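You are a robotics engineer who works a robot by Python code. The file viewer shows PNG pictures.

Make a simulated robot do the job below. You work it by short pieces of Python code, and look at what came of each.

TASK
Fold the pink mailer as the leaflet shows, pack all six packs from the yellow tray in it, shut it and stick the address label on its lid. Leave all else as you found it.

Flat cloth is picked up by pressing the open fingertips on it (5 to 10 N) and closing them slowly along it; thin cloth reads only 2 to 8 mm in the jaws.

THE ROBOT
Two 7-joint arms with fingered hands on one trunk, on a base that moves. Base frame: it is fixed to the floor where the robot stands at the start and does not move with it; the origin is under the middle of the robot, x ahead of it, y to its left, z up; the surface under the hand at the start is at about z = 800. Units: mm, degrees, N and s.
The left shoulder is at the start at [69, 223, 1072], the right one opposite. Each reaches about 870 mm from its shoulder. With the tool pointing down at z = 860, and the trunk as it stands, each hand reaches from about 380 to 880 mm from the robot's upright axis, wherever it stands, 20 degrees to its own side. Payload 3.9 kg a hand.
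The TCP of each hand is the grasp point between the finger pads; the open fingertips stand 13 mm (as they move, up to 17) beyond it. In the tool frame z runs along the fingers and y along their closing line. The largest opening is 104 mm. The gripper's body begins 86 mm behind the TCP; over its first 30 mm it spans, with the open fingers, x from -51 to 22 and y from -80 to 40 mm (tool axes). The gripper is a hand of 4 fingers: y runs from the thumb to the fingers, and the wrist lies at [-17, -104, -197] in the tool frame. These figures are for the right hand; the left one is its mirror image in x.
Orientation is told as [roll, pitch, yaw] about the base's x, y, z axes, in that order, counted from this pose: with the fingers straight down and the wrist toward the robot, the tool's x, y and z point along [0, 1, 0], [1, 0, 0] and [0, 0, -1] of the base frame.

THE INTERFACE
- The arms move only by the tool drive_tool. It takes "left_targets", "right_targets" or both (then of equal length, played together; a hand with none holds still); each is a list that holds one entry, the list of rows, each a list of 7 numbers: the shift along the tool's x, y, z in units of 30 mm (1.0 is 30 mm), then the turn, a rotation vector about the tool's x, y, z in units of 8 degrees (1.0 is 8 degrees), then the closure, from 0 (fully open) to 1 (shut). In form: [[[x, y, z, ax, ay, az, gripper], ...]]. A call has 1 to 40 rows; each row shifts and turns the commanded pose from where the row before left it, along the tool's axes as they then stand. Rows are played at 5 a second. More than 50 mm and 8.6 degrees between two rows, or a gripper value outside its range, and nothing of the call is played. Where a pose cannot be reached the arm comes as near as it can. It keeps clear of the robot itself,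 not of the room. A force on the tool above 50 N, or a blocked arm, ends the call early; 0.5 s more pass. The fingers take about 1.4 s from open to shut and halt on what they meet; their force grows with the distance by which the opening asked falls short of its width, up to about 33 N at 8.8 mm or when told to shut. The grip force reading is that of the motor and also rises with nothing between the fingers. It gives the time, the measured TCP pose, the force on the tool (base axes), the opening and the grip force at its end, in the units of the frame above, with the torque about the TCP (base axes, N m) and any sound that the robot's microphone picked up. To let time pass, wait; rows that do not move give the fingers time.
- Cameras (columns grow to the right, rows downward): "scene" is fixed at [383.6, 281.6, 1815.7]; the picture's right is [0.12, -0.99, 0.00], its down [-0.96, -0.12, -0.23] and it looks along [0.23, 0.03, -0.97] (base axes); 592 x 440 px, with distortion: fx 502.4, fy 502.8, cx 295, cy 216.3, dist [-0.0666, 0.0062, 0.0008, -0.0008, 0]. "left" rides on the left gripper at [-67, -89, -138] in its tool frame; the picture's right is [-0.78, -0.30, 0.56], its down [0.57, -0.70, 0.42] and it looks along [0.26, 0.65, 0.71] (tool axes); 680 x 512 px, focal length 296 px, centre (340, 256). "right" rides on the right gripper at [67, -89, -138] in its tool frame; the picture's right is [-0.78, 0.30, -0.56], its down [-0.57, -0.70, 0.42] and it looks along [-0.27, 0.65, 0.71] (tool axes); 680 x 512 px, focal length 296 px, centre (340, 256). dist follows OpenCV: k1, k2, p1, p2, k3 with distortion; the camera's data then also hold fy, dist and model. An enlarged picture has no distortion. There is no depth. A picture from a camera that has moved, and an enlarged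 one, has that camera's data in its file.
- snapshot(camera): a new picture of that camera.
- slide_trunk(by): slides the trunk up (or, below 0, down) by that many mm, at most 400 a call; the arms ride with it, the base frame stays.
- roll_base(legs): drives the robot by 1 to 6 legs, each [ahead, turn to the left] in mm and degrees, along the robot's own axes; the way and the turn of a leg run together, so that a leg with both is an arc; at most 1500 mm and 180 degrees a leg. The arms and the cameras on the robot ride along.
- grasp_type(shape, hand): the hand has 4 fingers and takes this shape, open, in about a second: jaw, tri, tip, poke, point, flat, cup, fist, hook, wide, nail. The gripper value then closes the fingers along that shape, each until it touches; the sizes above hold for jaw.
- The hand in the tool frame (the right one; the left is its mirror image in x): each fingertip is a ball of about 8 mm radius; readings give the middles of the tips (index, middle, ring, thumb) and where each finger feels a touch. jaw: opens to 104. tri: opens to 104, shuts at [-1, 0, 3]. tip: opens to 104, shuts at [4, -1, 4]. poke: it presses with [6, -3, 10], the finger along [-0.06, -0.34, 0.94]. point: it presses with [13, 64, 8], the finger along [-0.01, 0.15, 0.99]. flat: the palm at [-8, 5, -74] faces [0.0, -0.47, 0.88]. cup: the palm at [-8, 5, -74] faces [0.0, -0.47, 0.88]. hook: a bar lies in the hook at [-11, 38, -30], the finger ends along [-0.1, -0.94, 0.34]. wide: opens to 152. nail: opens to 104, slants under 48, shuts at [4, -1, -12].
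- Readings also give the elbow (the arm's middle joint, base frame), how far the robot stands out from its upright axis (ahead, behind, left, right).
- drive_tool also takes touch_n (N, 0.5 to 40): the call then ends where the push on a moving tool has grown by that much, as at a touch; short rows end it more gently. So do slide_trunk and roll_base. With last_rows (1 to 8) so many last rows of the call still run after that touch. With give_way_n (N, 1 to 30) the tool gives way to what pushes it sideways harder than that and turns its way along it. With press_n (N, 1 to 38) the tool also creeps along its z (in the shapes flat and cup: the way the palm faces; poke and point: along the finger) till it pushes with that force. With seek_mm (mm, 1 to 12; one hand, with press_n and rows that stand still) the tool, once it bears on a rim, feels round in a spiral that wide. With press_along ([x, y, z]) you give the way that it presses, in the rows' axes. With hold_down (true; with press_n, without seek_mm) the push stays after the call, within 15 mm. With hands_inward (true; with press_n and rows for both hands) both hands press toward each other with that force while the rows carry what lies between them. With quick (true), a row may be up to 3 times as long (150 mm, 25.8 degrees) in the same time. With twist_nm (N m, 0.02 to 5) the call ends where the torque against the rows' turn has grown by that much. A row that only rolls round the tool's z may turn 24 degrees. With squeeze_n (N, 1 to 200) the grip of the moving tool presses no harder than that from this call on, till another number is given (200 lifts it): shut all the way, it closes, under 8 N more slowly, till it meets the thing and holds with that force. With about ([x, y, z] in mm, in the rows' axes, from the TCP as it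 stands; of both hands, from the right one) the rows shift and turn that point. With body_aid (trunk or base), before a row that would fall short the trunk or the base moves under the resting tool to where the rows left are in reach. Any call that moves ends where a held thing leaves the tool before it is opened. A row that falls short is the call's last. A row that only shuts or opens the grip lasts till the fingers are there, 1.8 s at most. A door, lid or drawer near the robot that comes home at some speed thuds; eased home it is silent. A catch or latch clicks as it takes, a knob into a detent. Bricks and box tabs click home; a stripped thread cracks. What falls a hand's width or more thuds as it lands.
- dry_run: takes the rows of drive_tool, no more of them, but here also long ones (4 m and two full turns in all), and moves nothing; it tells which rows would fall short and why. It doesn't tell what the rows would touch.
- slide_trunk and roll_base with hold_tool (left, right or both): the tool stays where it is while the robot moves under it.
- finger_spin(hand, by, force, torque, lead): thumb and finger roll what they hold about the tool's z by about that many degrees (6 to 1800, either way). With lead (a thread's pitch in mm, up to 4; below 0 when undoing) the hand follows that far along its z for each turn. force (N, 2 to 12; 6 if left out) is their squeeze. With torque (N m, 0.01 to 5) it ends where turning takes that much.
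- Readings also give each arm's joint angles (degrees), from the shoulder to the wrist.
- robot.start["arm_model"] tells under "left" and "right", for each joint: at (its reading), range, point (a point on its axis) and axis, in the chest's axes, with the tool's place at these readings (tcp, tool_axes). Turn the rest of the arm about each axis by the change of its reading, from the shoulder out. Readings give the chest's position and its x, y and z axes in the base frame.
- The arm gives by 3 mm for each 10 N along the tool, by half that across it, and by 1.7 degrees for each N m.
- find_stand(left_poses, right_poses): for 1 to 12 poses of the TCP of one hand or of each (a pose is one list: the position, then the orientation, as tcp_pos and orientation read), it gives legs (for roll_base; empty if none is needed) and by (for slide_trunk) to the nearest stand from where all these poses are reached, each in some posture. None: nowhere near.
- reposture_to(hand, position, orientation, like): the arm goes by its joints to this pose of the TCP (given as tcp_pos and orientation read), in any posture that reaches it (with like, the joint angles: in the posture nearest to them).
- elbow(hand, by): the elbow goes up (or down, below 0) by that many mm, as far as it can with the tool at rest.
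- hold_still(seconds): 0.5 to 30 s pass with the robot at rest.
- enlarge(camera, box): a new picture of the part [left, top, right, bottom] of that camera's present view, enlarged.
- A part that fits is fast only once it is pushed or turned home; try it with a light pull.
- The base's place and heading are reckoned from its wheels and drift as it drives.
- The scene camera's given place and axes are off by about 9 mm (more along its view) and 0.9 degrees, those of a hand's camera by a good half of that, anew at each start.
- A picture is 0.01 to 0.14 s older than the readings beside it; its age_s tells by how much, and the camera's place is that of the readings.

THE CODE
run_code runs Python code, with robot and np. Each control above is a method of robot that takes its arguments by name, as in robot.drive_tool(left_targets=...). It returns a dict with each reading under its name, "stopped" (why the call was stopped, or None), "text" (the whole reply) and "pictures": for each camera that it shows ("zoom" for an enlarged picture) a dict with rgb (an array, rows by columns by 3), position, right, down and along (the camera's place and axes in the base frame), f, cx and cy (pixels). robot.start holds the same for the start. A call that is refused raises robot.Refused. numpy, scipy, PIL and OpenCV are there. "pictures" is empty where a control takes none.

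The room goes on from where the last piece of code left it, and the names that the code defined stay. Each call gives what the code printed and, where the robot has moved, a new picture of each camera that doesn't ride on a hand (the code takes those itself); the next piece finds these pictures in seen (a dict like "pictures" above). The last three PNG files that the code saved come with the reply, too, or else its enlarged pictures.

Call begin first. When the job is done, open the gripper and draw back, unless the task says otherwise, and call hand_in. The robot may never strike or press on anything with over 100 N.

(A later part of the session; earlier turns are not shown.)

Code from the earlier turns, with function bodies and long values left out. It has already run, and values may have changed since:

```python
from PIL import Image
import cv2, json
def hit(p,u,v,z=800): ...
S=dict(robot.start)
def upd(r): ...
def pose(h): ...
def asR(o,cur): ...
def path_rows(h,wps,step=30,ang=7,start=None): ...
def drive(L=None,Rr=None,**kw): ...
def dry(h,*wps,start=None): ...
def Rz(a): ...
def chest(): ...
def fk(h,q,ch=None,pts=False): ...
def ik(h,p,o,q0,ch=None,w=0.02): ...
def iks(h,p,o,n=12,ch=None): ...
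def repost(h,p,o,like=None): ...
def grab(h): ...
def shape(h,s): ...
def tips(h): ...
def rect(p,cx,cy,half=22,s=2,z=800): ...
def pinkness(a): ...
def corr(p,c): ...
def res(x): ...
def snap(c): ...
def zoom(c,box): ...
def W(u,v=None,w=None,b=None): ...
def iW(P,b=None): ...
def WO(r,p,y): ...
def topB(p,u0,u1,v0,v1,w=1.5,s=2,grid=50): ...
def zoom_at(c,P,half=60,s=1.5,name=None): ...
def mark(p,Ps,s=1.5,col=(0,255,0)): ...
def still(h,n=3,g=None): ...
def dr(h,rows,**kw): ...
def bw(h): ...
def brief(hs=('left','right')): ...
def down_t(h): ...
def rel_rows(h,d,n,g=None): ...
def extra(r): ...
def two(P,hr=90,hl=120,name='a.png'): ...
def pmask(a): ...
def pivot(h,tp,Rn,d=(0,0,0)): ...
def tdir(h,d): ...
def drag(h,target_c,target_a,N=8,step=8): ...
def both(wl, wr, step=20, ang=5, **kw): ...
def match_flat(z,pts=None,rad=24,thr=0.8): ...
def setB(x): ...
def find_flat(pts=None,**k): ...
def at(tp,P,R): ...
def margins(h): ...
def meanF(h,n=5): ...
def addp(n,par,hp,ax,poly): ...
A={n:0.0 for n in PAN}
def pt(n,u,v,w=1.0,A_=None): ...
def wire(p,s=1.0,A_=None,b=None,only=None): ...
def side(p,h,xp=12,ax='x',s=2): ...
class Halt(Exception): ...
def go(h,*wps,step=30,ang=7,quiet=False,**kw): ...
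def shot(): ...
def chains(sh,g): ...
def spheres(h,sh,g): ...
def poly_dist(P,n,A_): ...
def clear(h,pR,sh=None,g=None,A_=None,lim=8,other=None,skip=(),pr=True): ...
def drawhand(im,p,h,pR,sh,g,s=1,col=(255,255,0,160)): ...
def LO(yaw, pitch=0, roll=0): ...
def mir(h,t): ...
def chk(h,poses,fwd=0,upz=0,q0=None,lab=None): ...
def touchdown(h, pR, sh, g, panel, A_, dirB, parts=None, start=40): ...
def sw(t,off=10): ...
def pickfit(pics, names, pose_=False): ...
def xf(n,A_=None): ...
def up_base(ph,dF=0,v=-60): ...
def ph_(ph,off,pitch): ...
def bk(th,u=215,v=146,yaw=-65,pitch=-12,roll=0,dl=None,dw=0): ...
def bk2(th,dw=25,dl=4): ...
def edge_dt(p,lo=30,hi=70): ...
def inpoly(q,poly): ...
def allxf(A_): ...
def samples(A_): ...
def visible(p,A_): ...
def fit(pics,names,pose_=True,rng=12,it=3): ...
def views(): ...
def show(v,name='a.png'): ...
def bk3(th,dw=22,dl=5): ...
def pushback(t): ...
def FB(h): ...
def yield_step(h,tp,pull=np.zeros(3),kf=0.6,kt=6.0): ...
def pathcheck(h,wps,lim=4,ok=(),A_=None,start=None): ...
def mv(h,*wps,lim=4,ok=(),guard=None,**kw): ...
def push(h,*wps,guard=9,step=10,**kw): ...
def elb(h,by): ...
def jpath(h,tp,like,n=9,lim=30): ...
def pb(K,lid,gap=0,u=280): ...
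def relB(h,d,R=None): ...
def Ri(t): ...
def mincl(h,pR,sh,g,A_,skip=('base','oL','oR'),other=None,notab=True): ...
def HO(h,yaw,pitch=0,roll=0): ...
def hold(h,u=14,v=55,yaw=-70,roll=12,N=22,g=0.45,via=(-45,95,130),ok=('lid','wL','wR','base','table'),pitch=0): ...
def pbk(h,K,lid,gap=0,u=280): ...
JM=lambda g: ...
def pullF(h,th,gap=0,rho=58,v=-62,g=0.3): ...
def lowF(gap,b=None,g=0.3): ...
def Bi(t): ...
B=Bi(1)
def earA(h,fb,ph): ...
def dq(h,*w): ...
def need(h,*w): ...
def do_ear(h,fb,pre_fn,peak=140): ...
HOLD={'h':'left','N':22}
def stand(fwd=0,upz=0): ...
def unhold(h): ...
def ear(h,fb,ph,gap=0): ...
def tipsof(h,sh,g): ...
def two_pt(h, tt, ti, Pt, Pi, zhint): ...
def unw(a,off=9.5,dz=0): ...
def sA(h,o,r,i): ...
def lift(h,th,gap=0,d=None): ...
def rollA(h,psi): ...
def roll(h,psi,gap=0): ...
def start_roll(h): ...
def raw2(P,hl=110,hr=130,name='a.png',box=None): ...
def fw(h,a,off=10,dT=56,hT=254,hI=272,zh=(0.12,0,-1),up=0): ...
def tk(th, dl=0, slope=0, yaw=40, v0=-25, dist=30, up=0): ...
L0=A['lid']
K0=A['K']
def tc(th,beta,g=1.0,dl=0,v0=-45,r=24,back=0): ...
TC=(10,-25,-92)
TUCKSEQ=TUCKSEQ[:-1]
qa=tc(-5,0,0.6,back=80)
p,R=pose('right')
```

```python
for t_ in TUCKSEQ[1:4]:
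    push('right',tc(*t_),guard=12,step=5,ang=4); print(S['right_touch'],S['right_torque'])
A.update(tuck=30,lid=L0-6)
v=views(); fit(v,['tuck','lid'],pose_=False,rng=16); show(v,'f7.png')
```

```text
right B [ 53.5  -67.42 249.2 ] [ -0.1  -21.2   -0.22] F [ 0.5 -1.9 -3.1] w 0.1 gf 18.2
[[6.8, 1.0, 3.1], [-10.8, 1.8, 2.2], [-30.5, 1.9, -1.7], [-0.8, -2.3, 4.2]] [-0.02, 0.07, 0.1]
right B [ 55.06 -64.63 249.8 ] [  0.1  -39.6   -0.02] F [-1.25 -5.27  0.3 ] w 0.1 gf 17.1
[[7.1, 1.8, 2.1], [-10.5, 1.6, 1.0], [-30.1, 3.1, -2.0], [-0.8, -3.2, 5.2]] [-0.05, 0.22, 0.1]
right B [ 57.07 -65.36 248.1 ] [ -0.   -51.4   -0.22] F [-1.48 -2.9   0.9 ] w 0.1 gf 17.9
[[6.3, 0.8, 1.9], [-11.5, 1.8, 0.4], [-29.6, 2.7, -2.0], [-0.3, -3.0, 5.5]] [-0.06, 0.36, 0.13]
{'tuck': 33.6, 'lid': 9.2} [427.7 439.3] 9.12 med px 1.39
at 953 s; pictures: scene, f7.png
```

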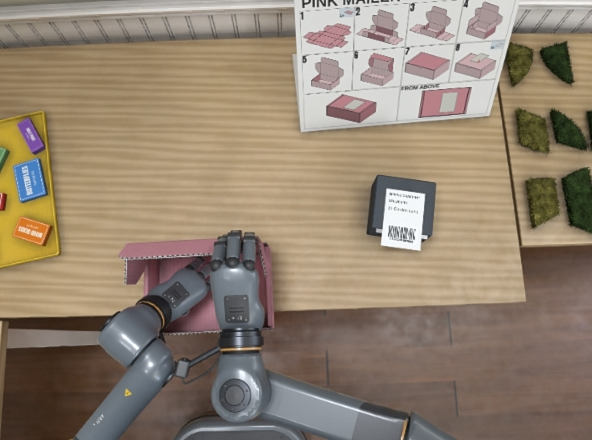

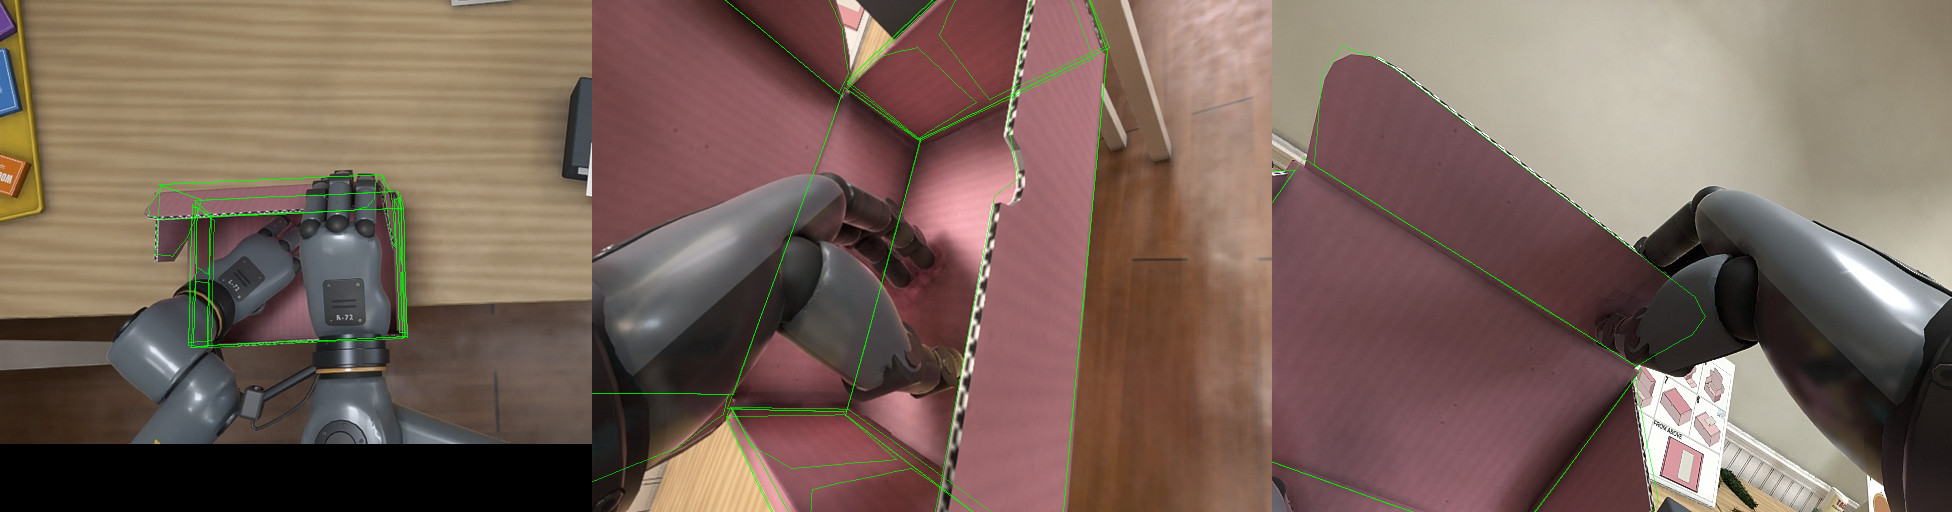

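```python
for t_ in [(45,16,1,-9),(60,16,1,-11)]:
    push('right',tc(*t_),guard=12,step=5,ang=4); print(S['right_touch'],S['right_torque'])
bw('left')
A.update(tuck=61,lid=L0-10)
v=views(); fit(v,['tuck','lid'],pose_=False,rng=12); show(v,'f8.png')
for t_ in [(68,16,1,-13),(76,16,1,-15)]:
    q=tc(*t_); o=clear('right',q[:2],'jaw',0.97,{'tuck':t_[0],'lid':L0+t_[3]},lim=25,other=True,pr=False); print(t_,{k:round(d) for k,d in o.items() if k[1] not in('tuck','lid')}, dq('right',q))
```

```text
right B [ 58.8  -64.72 244.7 ] [  0.2  -61.6    0.08] F [-1.27 -2.84  0.6 ] w 0.1 gf 17.5
[[6.4, 2.0, 1.8], [-11.3, 1.9, 1.6], [-29.7, 3.1, -1.6], [0.6, -2.8, 5.7]] [-0.08, 0.26, 0.09]
right B [ 61.86 -65.82 240.4 ] [ -1.5  -75.     1.58] F [-1.68 -1.65  0.5 ] w 0.1 gf 17.9
[[6.9, 2.3, 2.4], [-10.7, 2.4, 2.7], [-30.1, 2.9, -2.3], [1.3, -2.0, 5.0]] [-0.11, 0.2, 0.14]
left B [ 9.07 37.55 17.  ] [ 10.4   -1.5  -49.02] F [ 3.12 -1.41 21.1 ] w 53.4 gf 0.5
{'tuck': 60.1, 'lid': 5.2} [427.7 439.3] 9.12 med px 1.40
(68, 16, 1, -13) {('cam', 'OTHER'): 16} every row is in reach
(76, 16, 1, -15) {('ring2', 'wR'): 23, ('cam', 'OTHER'): 18} every row is in reach
at 955 s; pictures: scene, f8.png
```

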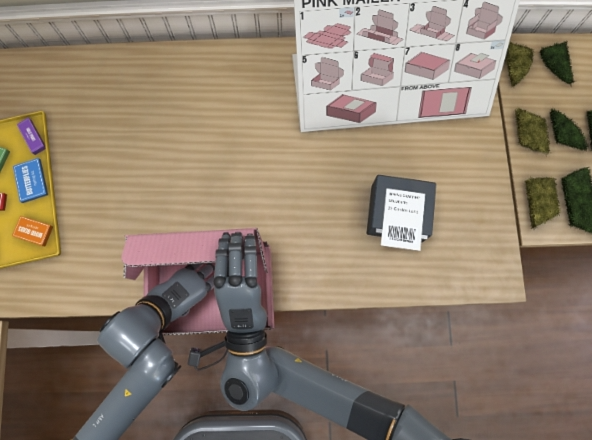

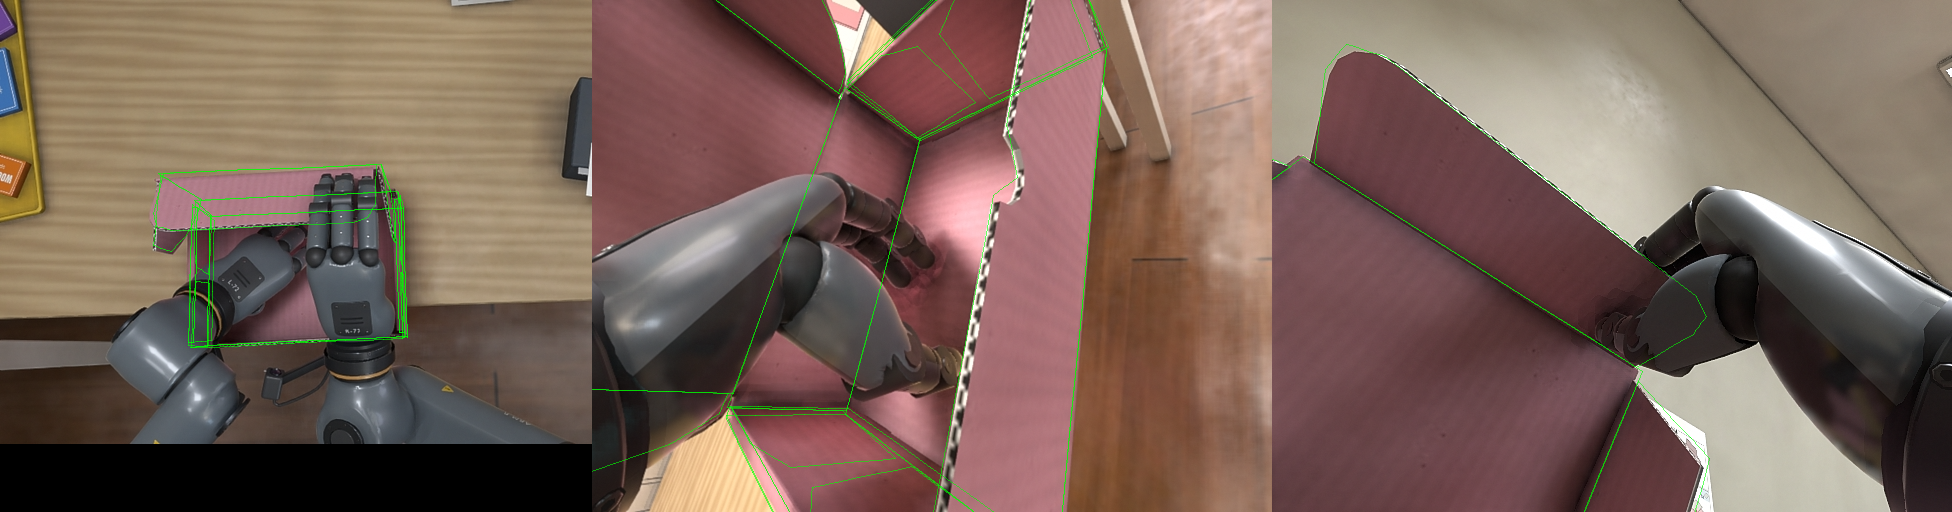

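```python
SEQ2=[(68,16,1,-13),(76,16,1,-15),(84,15,1,-17),(91,15,1,-19),(98,15,1,-20)]
okk=[]
for t_ in SEQ2:
    q=tc(*t_); o=clear('right',q[:2],'jaw',0.97,{'tuck':t_[0],'lid':L0+t_[3]},lim=25,other=True,pr=False); o={k:round(d) for k,d in o.items() if k[1] not in('tuck',)}
    print(t_,iW(q[0]+q[1]@[-17,-104,-197]).round(),o); okk.append(all(d>8 for k,d in o.items() if k[1]!='lid'))
print(dq('right',*[tc(*t_) for t_ in SEQ2]),okk)
chk('right',[tc(*t_)[:2] for t_ in SEQ2])
```

```text
(68, 16, 1, -13) [-145.  -83.  165.] {('index2', 'lid'): 19, ('middle2', 'lid'): 19, ('ring2', 'lid'): 22, ('thumb2', 'lid'): 14, ('cam', 'OTHER'): 16}
(76, 16, 1, -15) [-132.  -83.  141.] {('index2', 'lid'): 19, ('middle2', 'lid'): 19, ('ring2', 'lid'): 22, ('thumb2', 'lid'): 14, ('ring2', 'wR'): 23, ('cam', 'OTHER'): 18}
(84, 15, 1, -17) [-119.  -83.  120.] {('wrist', 'F'): 12, ('index2', 'lid'): 19, ('middle2', 'lid'): 19, ('ring2', 'lid'): 22, ('thumb2', 'lid'): 13, ('wrist', 'eFR'): 22, ('ring2', 'wR'): 21, ('wrist', 'oR'): 22, ('wrist', 'rR'): 21, ('wrist', 'iR'): 21, ('cam', 'OTHER'): 10}
(91, 15, 1, -19) [-104.  -83.  100.] {('wrist', 'F'): -12, ('index2', 'lid'): 19, ('middle2', 'lid'): 19, ('ring2', 'lid'): 22, ('thumb2', 'lid'): 12, ('wrist', 'eFR'): 3, ('ring2', 'wR'): 18, ('wrist', 'oR'): 3, ('wrist', 'rR'): 0, ('wrist', 'iR'): 0, ('cam', 'OTHER'): -1}
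(98, 15, 1, -20) [-87. -83.  78.] {('wrist', 'base'): 13, ('wrist', 'F'): -36, ('index2', 'lid'): 19, ('middle2', 'lid'): 19, ('ring2', 'lid'): 22, ('thumb2', 'lid'): 11, ('wrist', 'eFR'): -12, ('ring1', 'wR'): 22, ('ring2', 'wR'): 15, ('wrist', 'oR'): -11, ('wrist', 'rR'): -16, ('wrist', 'iR'): -16, ('cam', 'OTHER'): -9}
every row is in reach [True, True, True, False, False]
   0 [ 33  44 -61  97 -77 -66 120] err 0.0 margin 47 elbow [ 157   26 1010]
   1 [ 28  38 -54  91 -91 -63 126] err 0.0 margin 46 elbow [141  42 984]
   2 [ 30  37 -56  85 -96 -68 132] err 0.0 margin 40 elbow [151  51 987]
   3 [ 33  36 -58  79 -99 -73 137] err 0.0 margin 35 elbow [162  62 990]
   4 [  36   33  -60   72 -103  -79  142] err 0.0 margin 30 elbow [171  78 991]
at 955 s; pictures: scene
```

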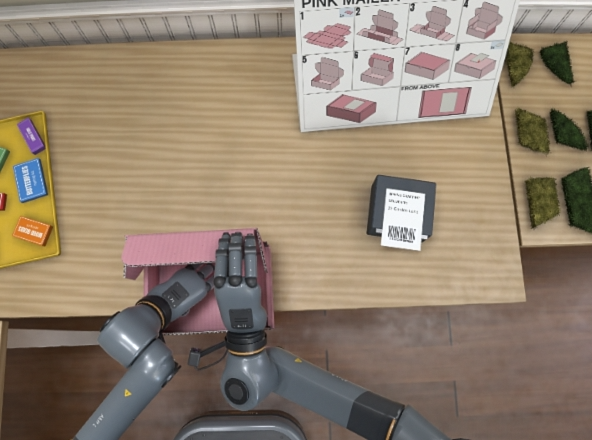

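```python
for t_ in [(68,16,1,-14),(76,16,1,-18),(84,16,1,-23)]:
    push('right',tc(*t_),guard=12,step=5,ang=4)
A.update(tuck=84,lid=L0-22)
v=views(); fit(v,['tuck','lid'],pose_=False,rng=10); show(v,'f9.png')
push('right',tc(70,10,1,-18),tc(58,5,1,-15),tc(48,0,1,-13),guard=12,step=5,ang=4); print(S['right_torque'])
r=dr('right',[[0,0,0,0,0,0,g] for g in np.linspace(0.95,0.6,6)],squeeze_n=200); bw('right')
push('right',tc(48,0,0.6,-13,back=70),guard=4,step=12)
A.update(tuck=48,lid=L0-11)
v=views(); fit(v,['tuck','lid'],pose_=False,rng=12); show(v,'g1.png')
```

```text
right B [ 67.73 -65.25 237.4 ] [  0.5  -79.7   -0.62] F [-2.41 -1.74  4.  ] w 0.1 gf 17.9
right B [ 80.04 -64.89 235.2 ] [  0.2  -84.    -0.42] F [-1.69  0.17  7.  ] w 0.1 gf 17.7
  > the right forearm leant on something, up to 7 N
right B [ 90.76 -65.6  229.  ] [ -1.3  -86.5    1.48] F [-0.39  1.99  6.9 ] w 0.1 gf 18.2
{'tuck': 90.8, 'lid': -7.5} [427.7 439.3] 9.12 med px 1.32
  > the right forearm leant on something, up to 6 N
right B [ 73.06 -66.1  242.7 ] [  0.4  -44.9   -0.12] F [0.48 2.35 2.6 ] w 0.1 gf 18.3
[-0.06, -0.05, 0.12]
right B [ 72.8 -69.  238.8] [  0.4  -44.6   -0.62] F [ 0.64 -0.41 -0.9 ] w 41.0 gf 0.0
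right B [ 23.55 -67.88 294.7 ] [ -0.2  -44.2   -0.02] F [-0.64  0.41  0.4 ] w 41.2 gf 0.1
{'tuck': 53.3, 'lid': 4.3} [427.7 439.3] 9.12 med px 1.22
at 967 s; pictures: scene, f9.png, g1.png
```

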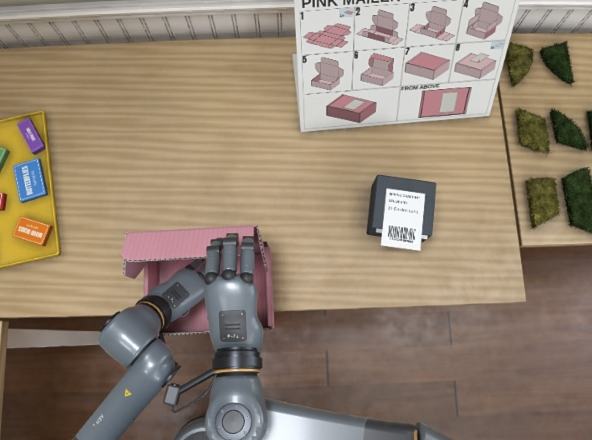

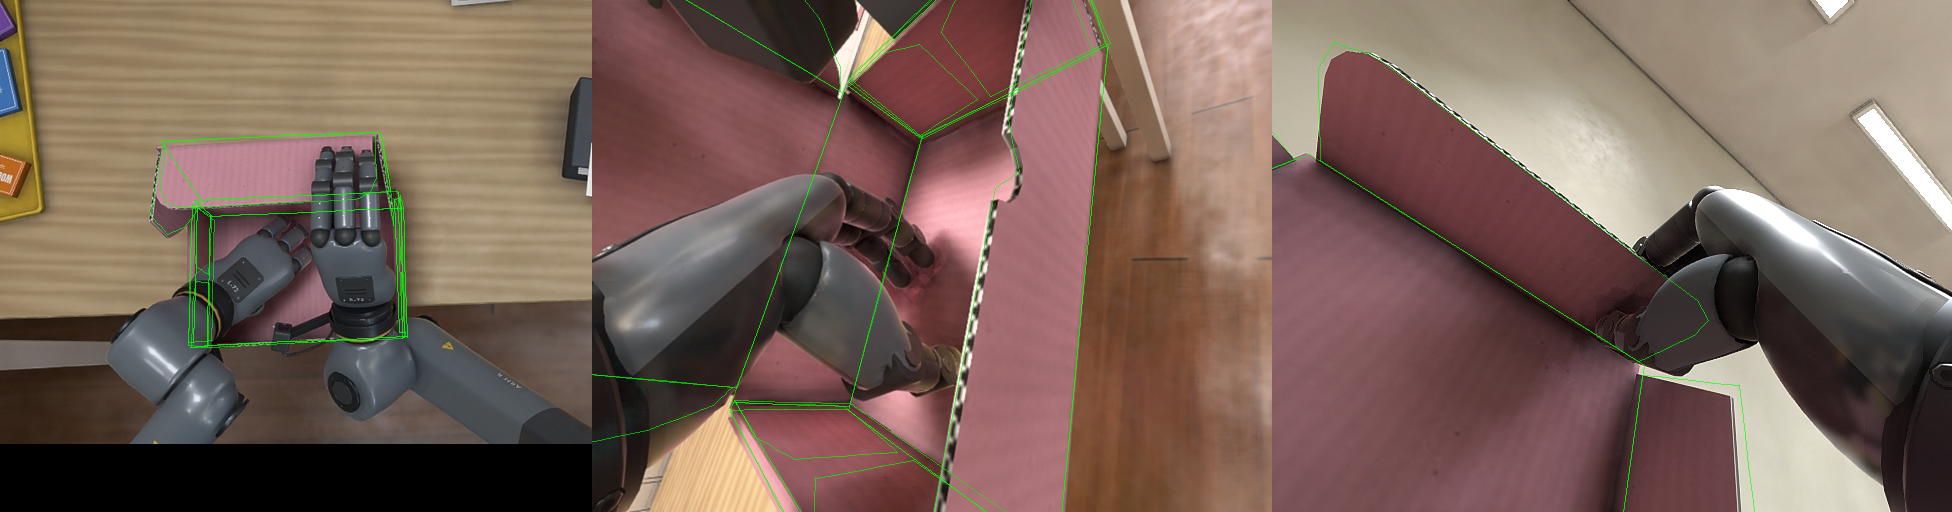

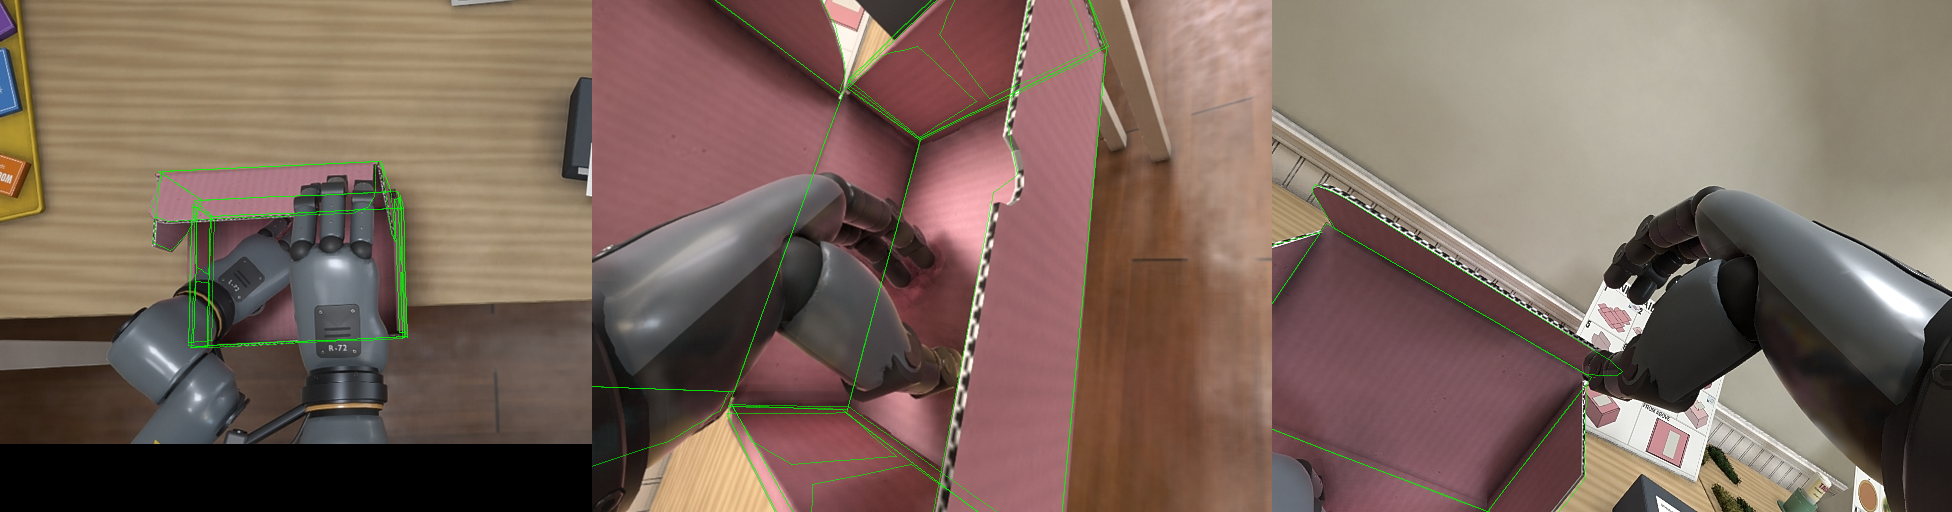

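```python
mv('right',(W(-30,-130,300),HO('right',-35,-15,0)),lim=8,step=25)
dr('left',still('left',4),press_n=1,press_along=down_t('left')); HOLD['h']=None
p,R=pose('left'); b=iW(p)
go('left',(W(b[0],b[1],30),None),step=6,quiet=True)
mv('left',(W(-10,40,70),None),(W(-40,45,125),None),(W(-60,80,160),None),lim=0,step=20)
v=views(); fit(v,['tuck','lid','K','F','wL','wR'],rng=5); show(v,'g2.png')
z=zoom_at('scene',W(-60,-100,70),30); z2=zoom_at('left',W(-70,-110,50),60)
Image.fromarray(np.hstack([cv2.resize(z['rgb'],(680,512)),z2['rgb']])).save('g3.png')
```

```text
right B [ -30.29 -128.82  300.4 ] [ -0.3  -15.5   35.28] F [-0.13  0.43  0.6 ] w 41.2 gf 0.1
left B [-59.88  81.83 162.3 ] [ 10.    -0.4  -49.22] F [ 0.36  0.96 -0.6 ] w 57.8 gf 0.1
{'tuck': 54.2, 'lid': 2.4, 'K': 86.9, 'F': 88.0, 'wL': 80.1, 'wR': 82.6} [430.7 441. ] 9.58 med px 0.76
at 973 s; pictures: scene, g2.png, g3.png
```

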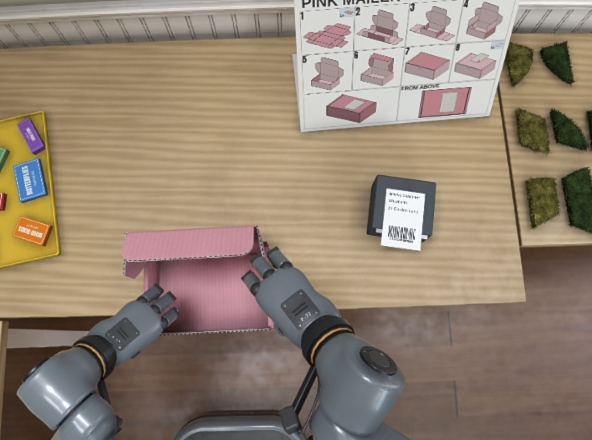

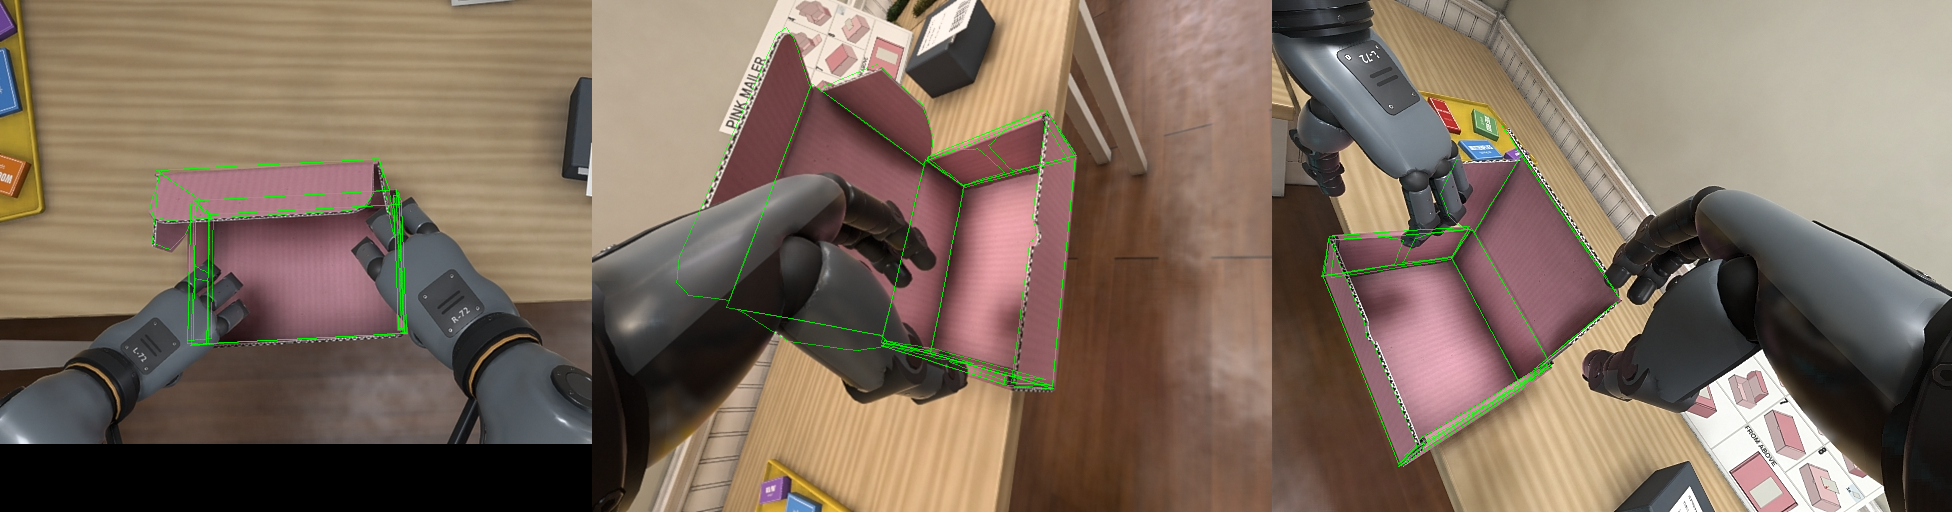

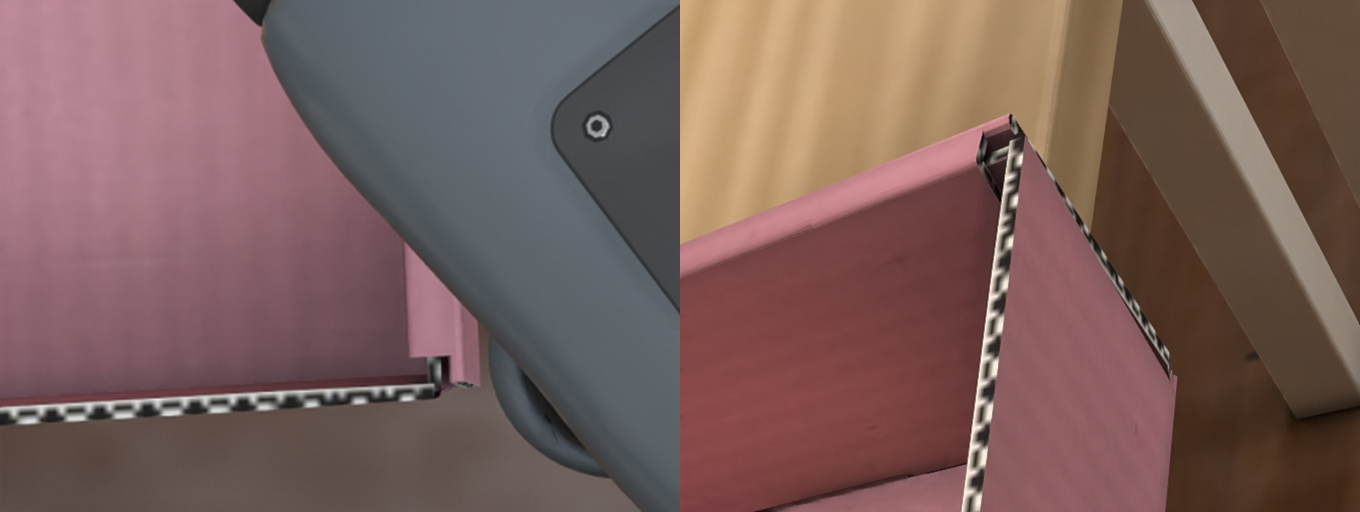

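```python
w=[(W(-70,160,200),None),(W(-20,300,260),HO('left',10,0,0),0.0)]
need('left',*w); mv('left',*w,lim=10,step=30)
R=HO('right',0,0,0); uF=pt('F',-135,0,1)[0]; print(uF)
w=[(W(-70,-70,200),R,0.6),(W(uF,-32,115),R),(W(uF,-32,58),R)]
print(dq('right',*w,(W(uF+150,-32+20,58),R)))
mv('right',*w[:2],lim=8,step=25); mv('right',w[2],lim=3,guard=4,step=12)
r=dr('right',still('right',6,1.0),squeeze_n=15); bw('right'); print(S['right_touch'])
p=snap('left'); Image.fromarray(p['rgb']).save('g4.png')
```

```text
left B [-18.88 298.62 259.5 ] [ 0.1   0.1  10.02] F [ 0.41  0.03 -1.  ] w 101.1 gf 0.2
-78.53498895258856
every row is in reach
right B [-80.79 -30.36 117.1 ] [ 0.1  -0.1  -0.08] F [-0.34  0.36  0.3 ] w 41.2 gf 0.0
right B [-78.81 -33.64  59.  ] [ 0.1   0.   -0.08] F [0.89 0.46 0.5 ] w 41.2 gf 0.0
right B [-78.86 -33.32  59.3 ] [ 0.1  -0.1   0.02] F [0.13 0.18 0.1 ] w 0.0 gf 15.0
[[7.0, -1.5, 4.1], [-11.3, -0.6, 4.3], [-29.7, -1.5, 0.6], [-0.4, -3.9, 1.7]]
at 985 s; pictures: scene, g4.png
```

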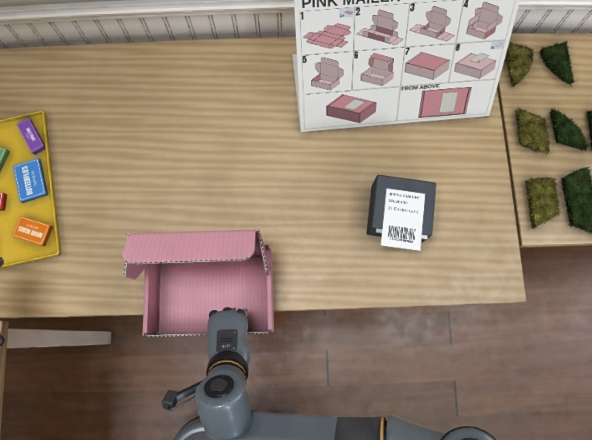

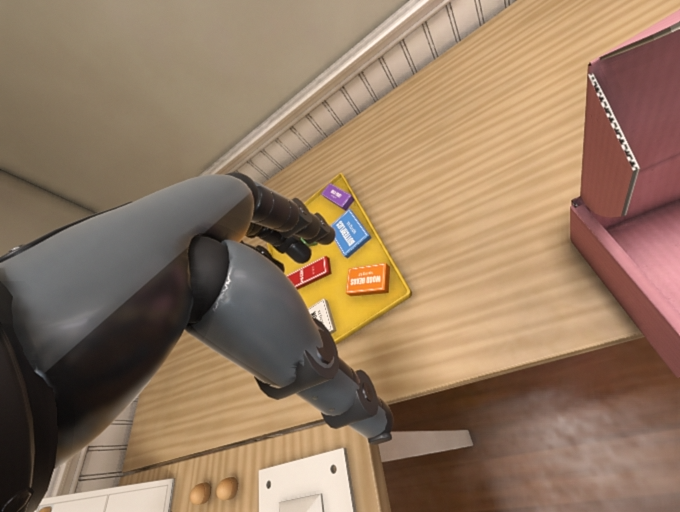

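```python
p,R=pose('right'); d=Rz(B['a'])@[160,15,0.5]
need('right',(p+d,R))
push('right',(p+d,R),guard=8,step=10)
p2,_=pose('right'); B['c']=B['c']+(p2-p)[:2]
dr('right',[[0,0,0,0,0,0,g] for g in np.linspace(0.9,0.6,5)],squeeze_n=200)
p,R=pose('right'); go('right',(p+[0,0,65],R),step=15)
mv('right',(W(-110,-150,200),HO('right',-25,0,0)),lim=8,step=30)
v=views(); fit(v,['tuck','lid','K','F','wL','wR'],rng=5); show(v,'g5.png')
```

```text
right B [ 80.87 -18.3   59.8 ] [ 0.1   0.   -0.08] F [-0.94  0.46  0.3 ] w 0.0 gf 15.7
right B [-78.2  -33.03 121.7 ] [ 0.1   0.   -0.08] F [0.92 0.66 0.4 ] w 40.6 gf 0.1
right B [-108.36 -151.06  200.2 ] [ 0.1  -0.1  25.62] F [-0.26  0.25  0.4 ] w 40.6 gf 0.1
{'tuck': 54.0, 'lid': 4.3, 'K': 87.5, 'F': 85.6, 'wL': 82.0, 'wR': 81.9} [586.6 476.8] 5.13 med px 0.61
at 998 s; pictures: scene, g5.png
```

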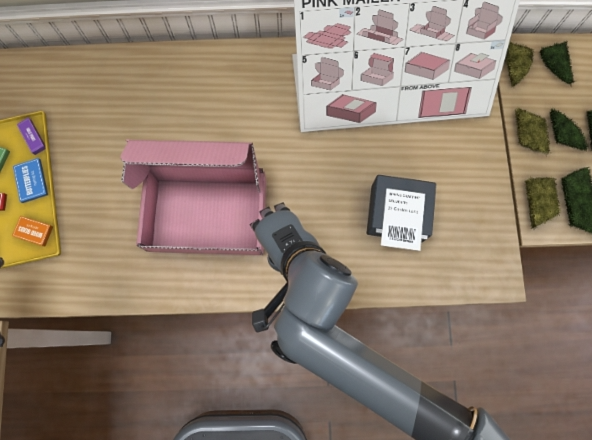

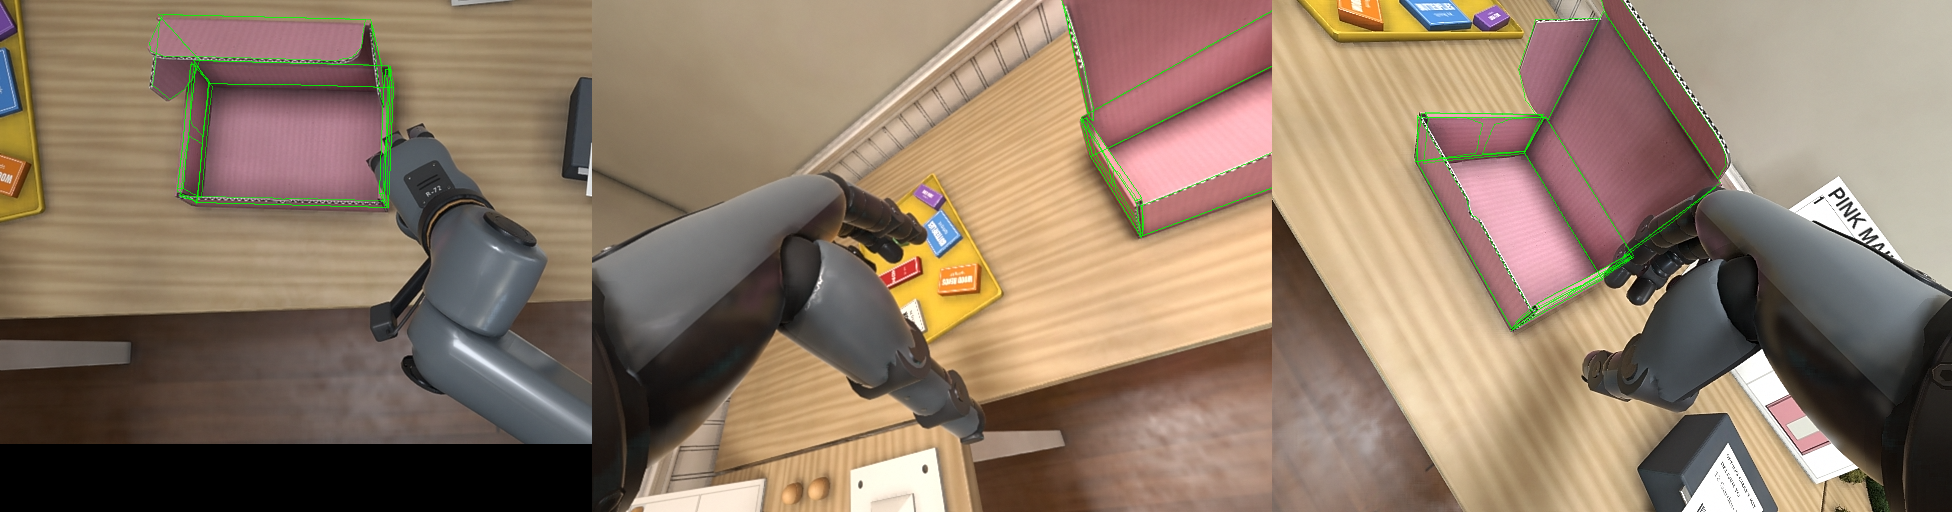

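```python
sc=snap('scene')
print('leg foot',hit(sc,110,338,0).round(),'base front',[hit(sc,245,412,z).round() for z in(150,250,300)],'base corner',hit(sc,178,438,250).round())
def RB(x,y,z):
    rx,ry,hd=S['robot x, y, heading']; return np.array([rx,ry,0])+Rz(hd)@np.array([x,y,z],float)
def RO(yaw,pitch=0,roll=0): return LO(yaw+S['robot x, y, heading'][2]-B['a'],pitch,roll)
w=[(RB(450,-330,1060),RO(20,0,0))]; need('right',*w); mv('right',*w,lim=15,step=30)
w=[(RB(500,300,1090),RO(5,0,0))]; need('left',*w); mv('left',*w,lim=15,step=30)
print(S['left_elbow'],S['right_elbow'],S['stands out'],S['robot x, y, heading'])
```

```text
leg foot [284. 923.   0.] base front [array([117., 400., 150.]), array([132., 392., 250.]), array([139., 388., 300.])] base corner [ 35. 578. 250.]
right B [-257.7  -338.35  262.6 ] [ 0.1   0.2  22.27] F [ 1.33  0.28 -0.9 ] w 40.6 gf 0.1
left B [-236.24  293.46  289.7 ] [0.4  0.   7.37] F [0.04 0.5  0.1 ] w 101.2 gf 0.1
[29.7, 804.2, 999.9] [-42.0, -89.6, 1317.3] [576.0, 235.0, 477.0, 556.0] [-128.0, 381.7, 7.7]
at 1001 s; pictures: scene
```

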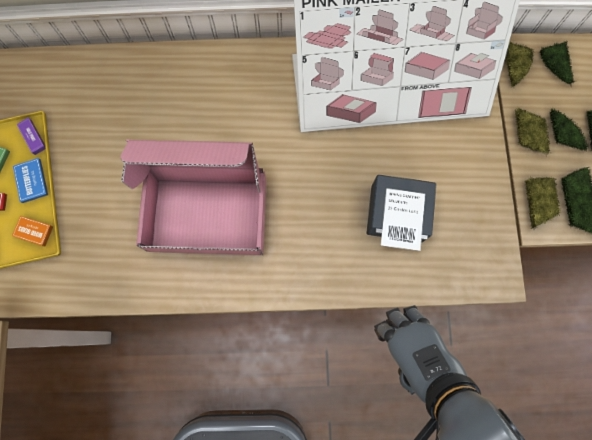

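```python
w=[(RB(390,-410,1060),RO(15,0,0))]; need('right',*w); mv('right',*w,lim=15,step=30)
elb('left',130)
r=upd(robot.roll_base(legs=[[0,13],[225,0],[0,-4]])); extra(r); print(r['stopped'],S['robot x, y, heading'],S['left_elbow']); brief()
v=views(); show(v,'g6.png')
```

```text
right B [-312.59 -423.08  261.1 ] [-0.1  -0.5  17.57] F [0.23 0.38 1.2 ] w 40.6 gf 0.0
left [ 15.2  74.2   3.6 135.9  62.2 -91.5  50.5] margin 8.099999999999994
[-49.5, 895.1, 1117.3]
None [87.3, 459.7, 16.7] [78.6, 977.2, 1117.3]
left B [-76.98 429.07 288.8 ] [ 0.4   0.1  16.77] F [ 0.03 -0.81  0.  ] w 101.2 gf 0.0
right B [ -35.86 -289.68  259.5 ] [-0.2  -0.3  26.87] F [-0.41 -0.06  0.2 ] w 40.6 gf 0.1
at 1007 s; pictures: scene, g6.png
```

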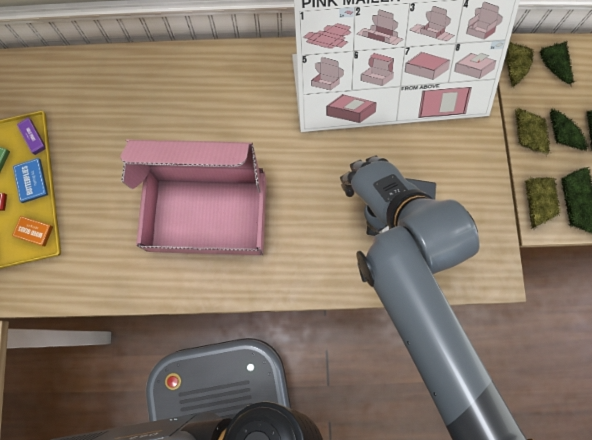

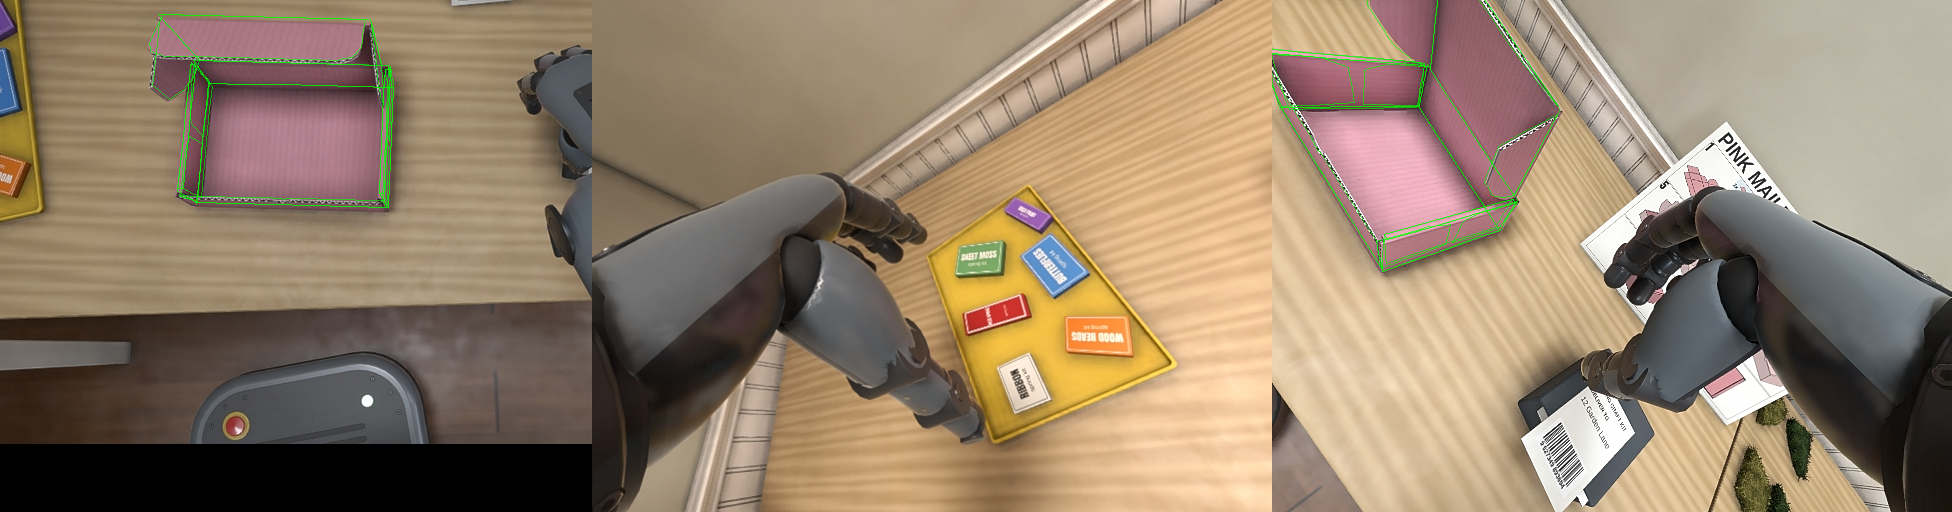

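```python
TV=[zoom_at('left',np.array([585,950,820.]),150)]
TV_full=[snap('left')]
w=[(np.array([700,1020,1040.]),RO(15,0,0))]; print(dq('left',*w)); need('left',*w); mv('left',*w,lim=15,step=30)
TV.append(zoom_at('left',np.array([600,950,820.]),190)); TV_full.append(snap('left'))
Image.fromarray(np.hstack([p['rgb'] for p in TV+TV_full[1:]])).save('g7.png')
print([p['position'] for p in TV],S['left_elbow'])
```

```text
every row is in reach
left B [162.43 530.38 240.  ] [-0.4   0.2  26.57] F [ 0.96 -0.49  0.2 ] w 101.2 gf 0.2
[array([ 412.74,  798.52, 1221.16]), array([ 657.62,  914.34, 1173.09])] [271.7, 926.6, 1130.9]
at 1009 s; pictures: scene
```

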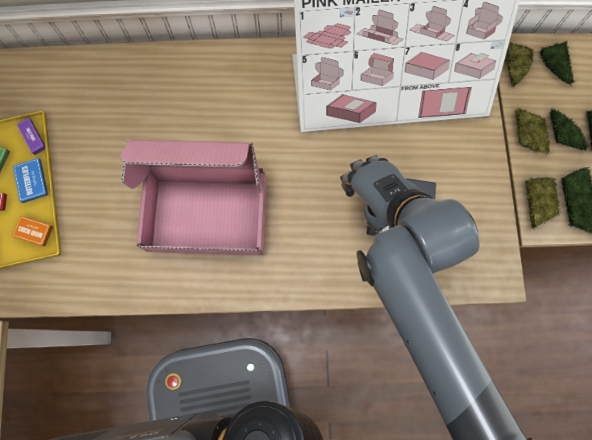

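View /workdir/runs/start0/g7.png

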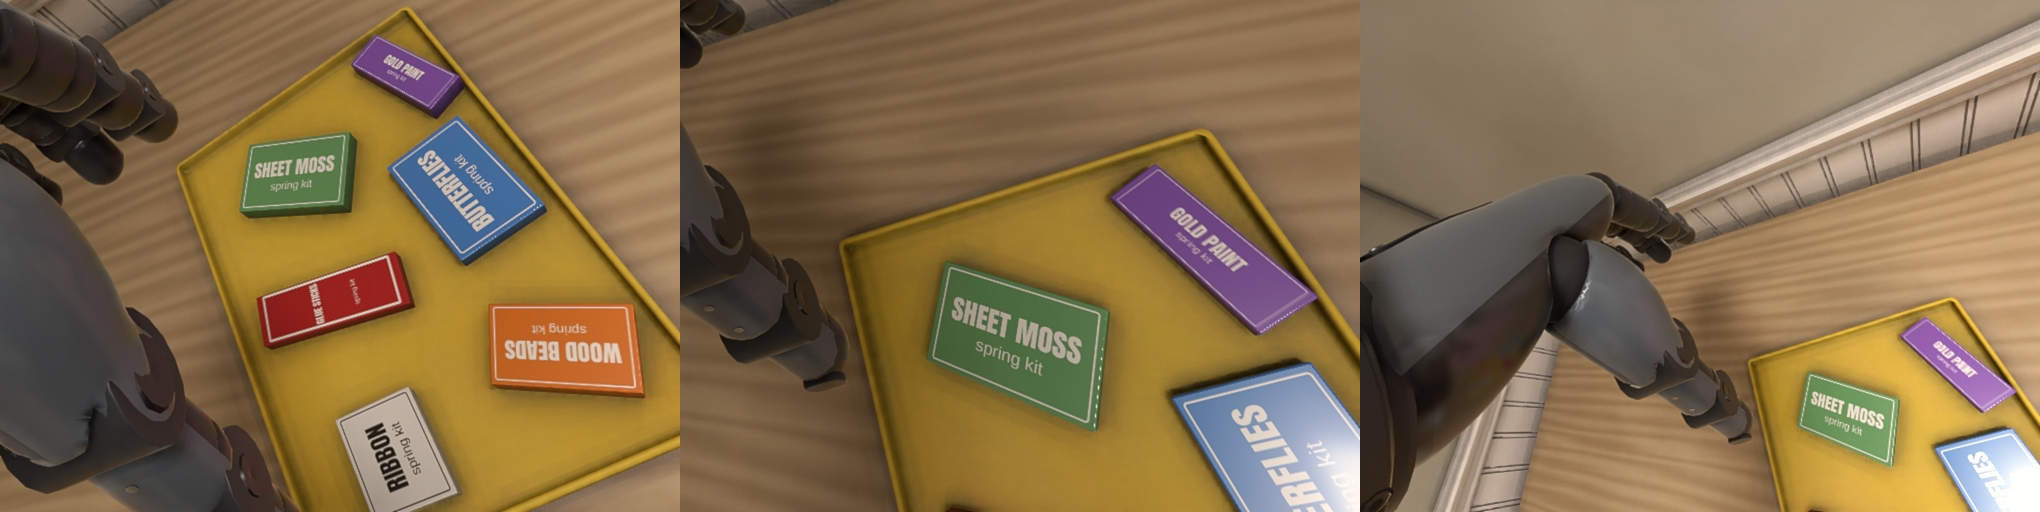

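```python
w=[(np.array([540,1040,1040.]),RO(15,0,0))]; need('left',*w); mv('left',*w,lim=15,step=30)
TV.append(zoom_at('left',np.array([560,950,820.]),170)); TV_full.append(snap('left')); print(S['left_elbow'])
w=[(np.array([480,900,960.]),RO(45,-10,0))]; print(dq('left',*w)); chk('left',[w[0]])
need('left',*w); mv('left',*w,lim=15,step=30); print(S['left_elbow'])
TV.append(zoom_at('left',np.array([585,950,820.]),190)); TV_full.append(snap('left'))
TV.append(zoom('scene',[0,90,140,270]))
Image.fromarray(np.hstack([p['rgb'] for p in TV[2:4]]+[cv2.resize(TV[4]['rgb'],None,fx=512/TV[4]['rgb'].shape[0],fy=512/TV[4]['rgb'].shape[0])])).save('g8.png')
print([p['rgb'].shape for p in TV])
```

```text
left B [  2.17 564.84 242.9 ] [ 0.1  -0.5  26.57] F [0.01 0.1  0.1 ] w 101.2 gf 0.1
[105.0, 982.2, 1127.9]
every row is in reach
   0 [ 33  80 -49 137  28 -98 108] err 0.0 margin 7 elbow [ 111  985 1148]
left B [-70.34 430.38 158.2 ] [  0.1  -10.    56.67] F [ 0.44  0.46 -0.5 ] w 101.2 gf 0.0
[104.0, 963.2, 1066.1]
[(512, 680, 3), (512, 680, 3), (512, 680, 3), (512, 680, 3), (444, 592, 3)]
at 1013 s; pictures: scene
```

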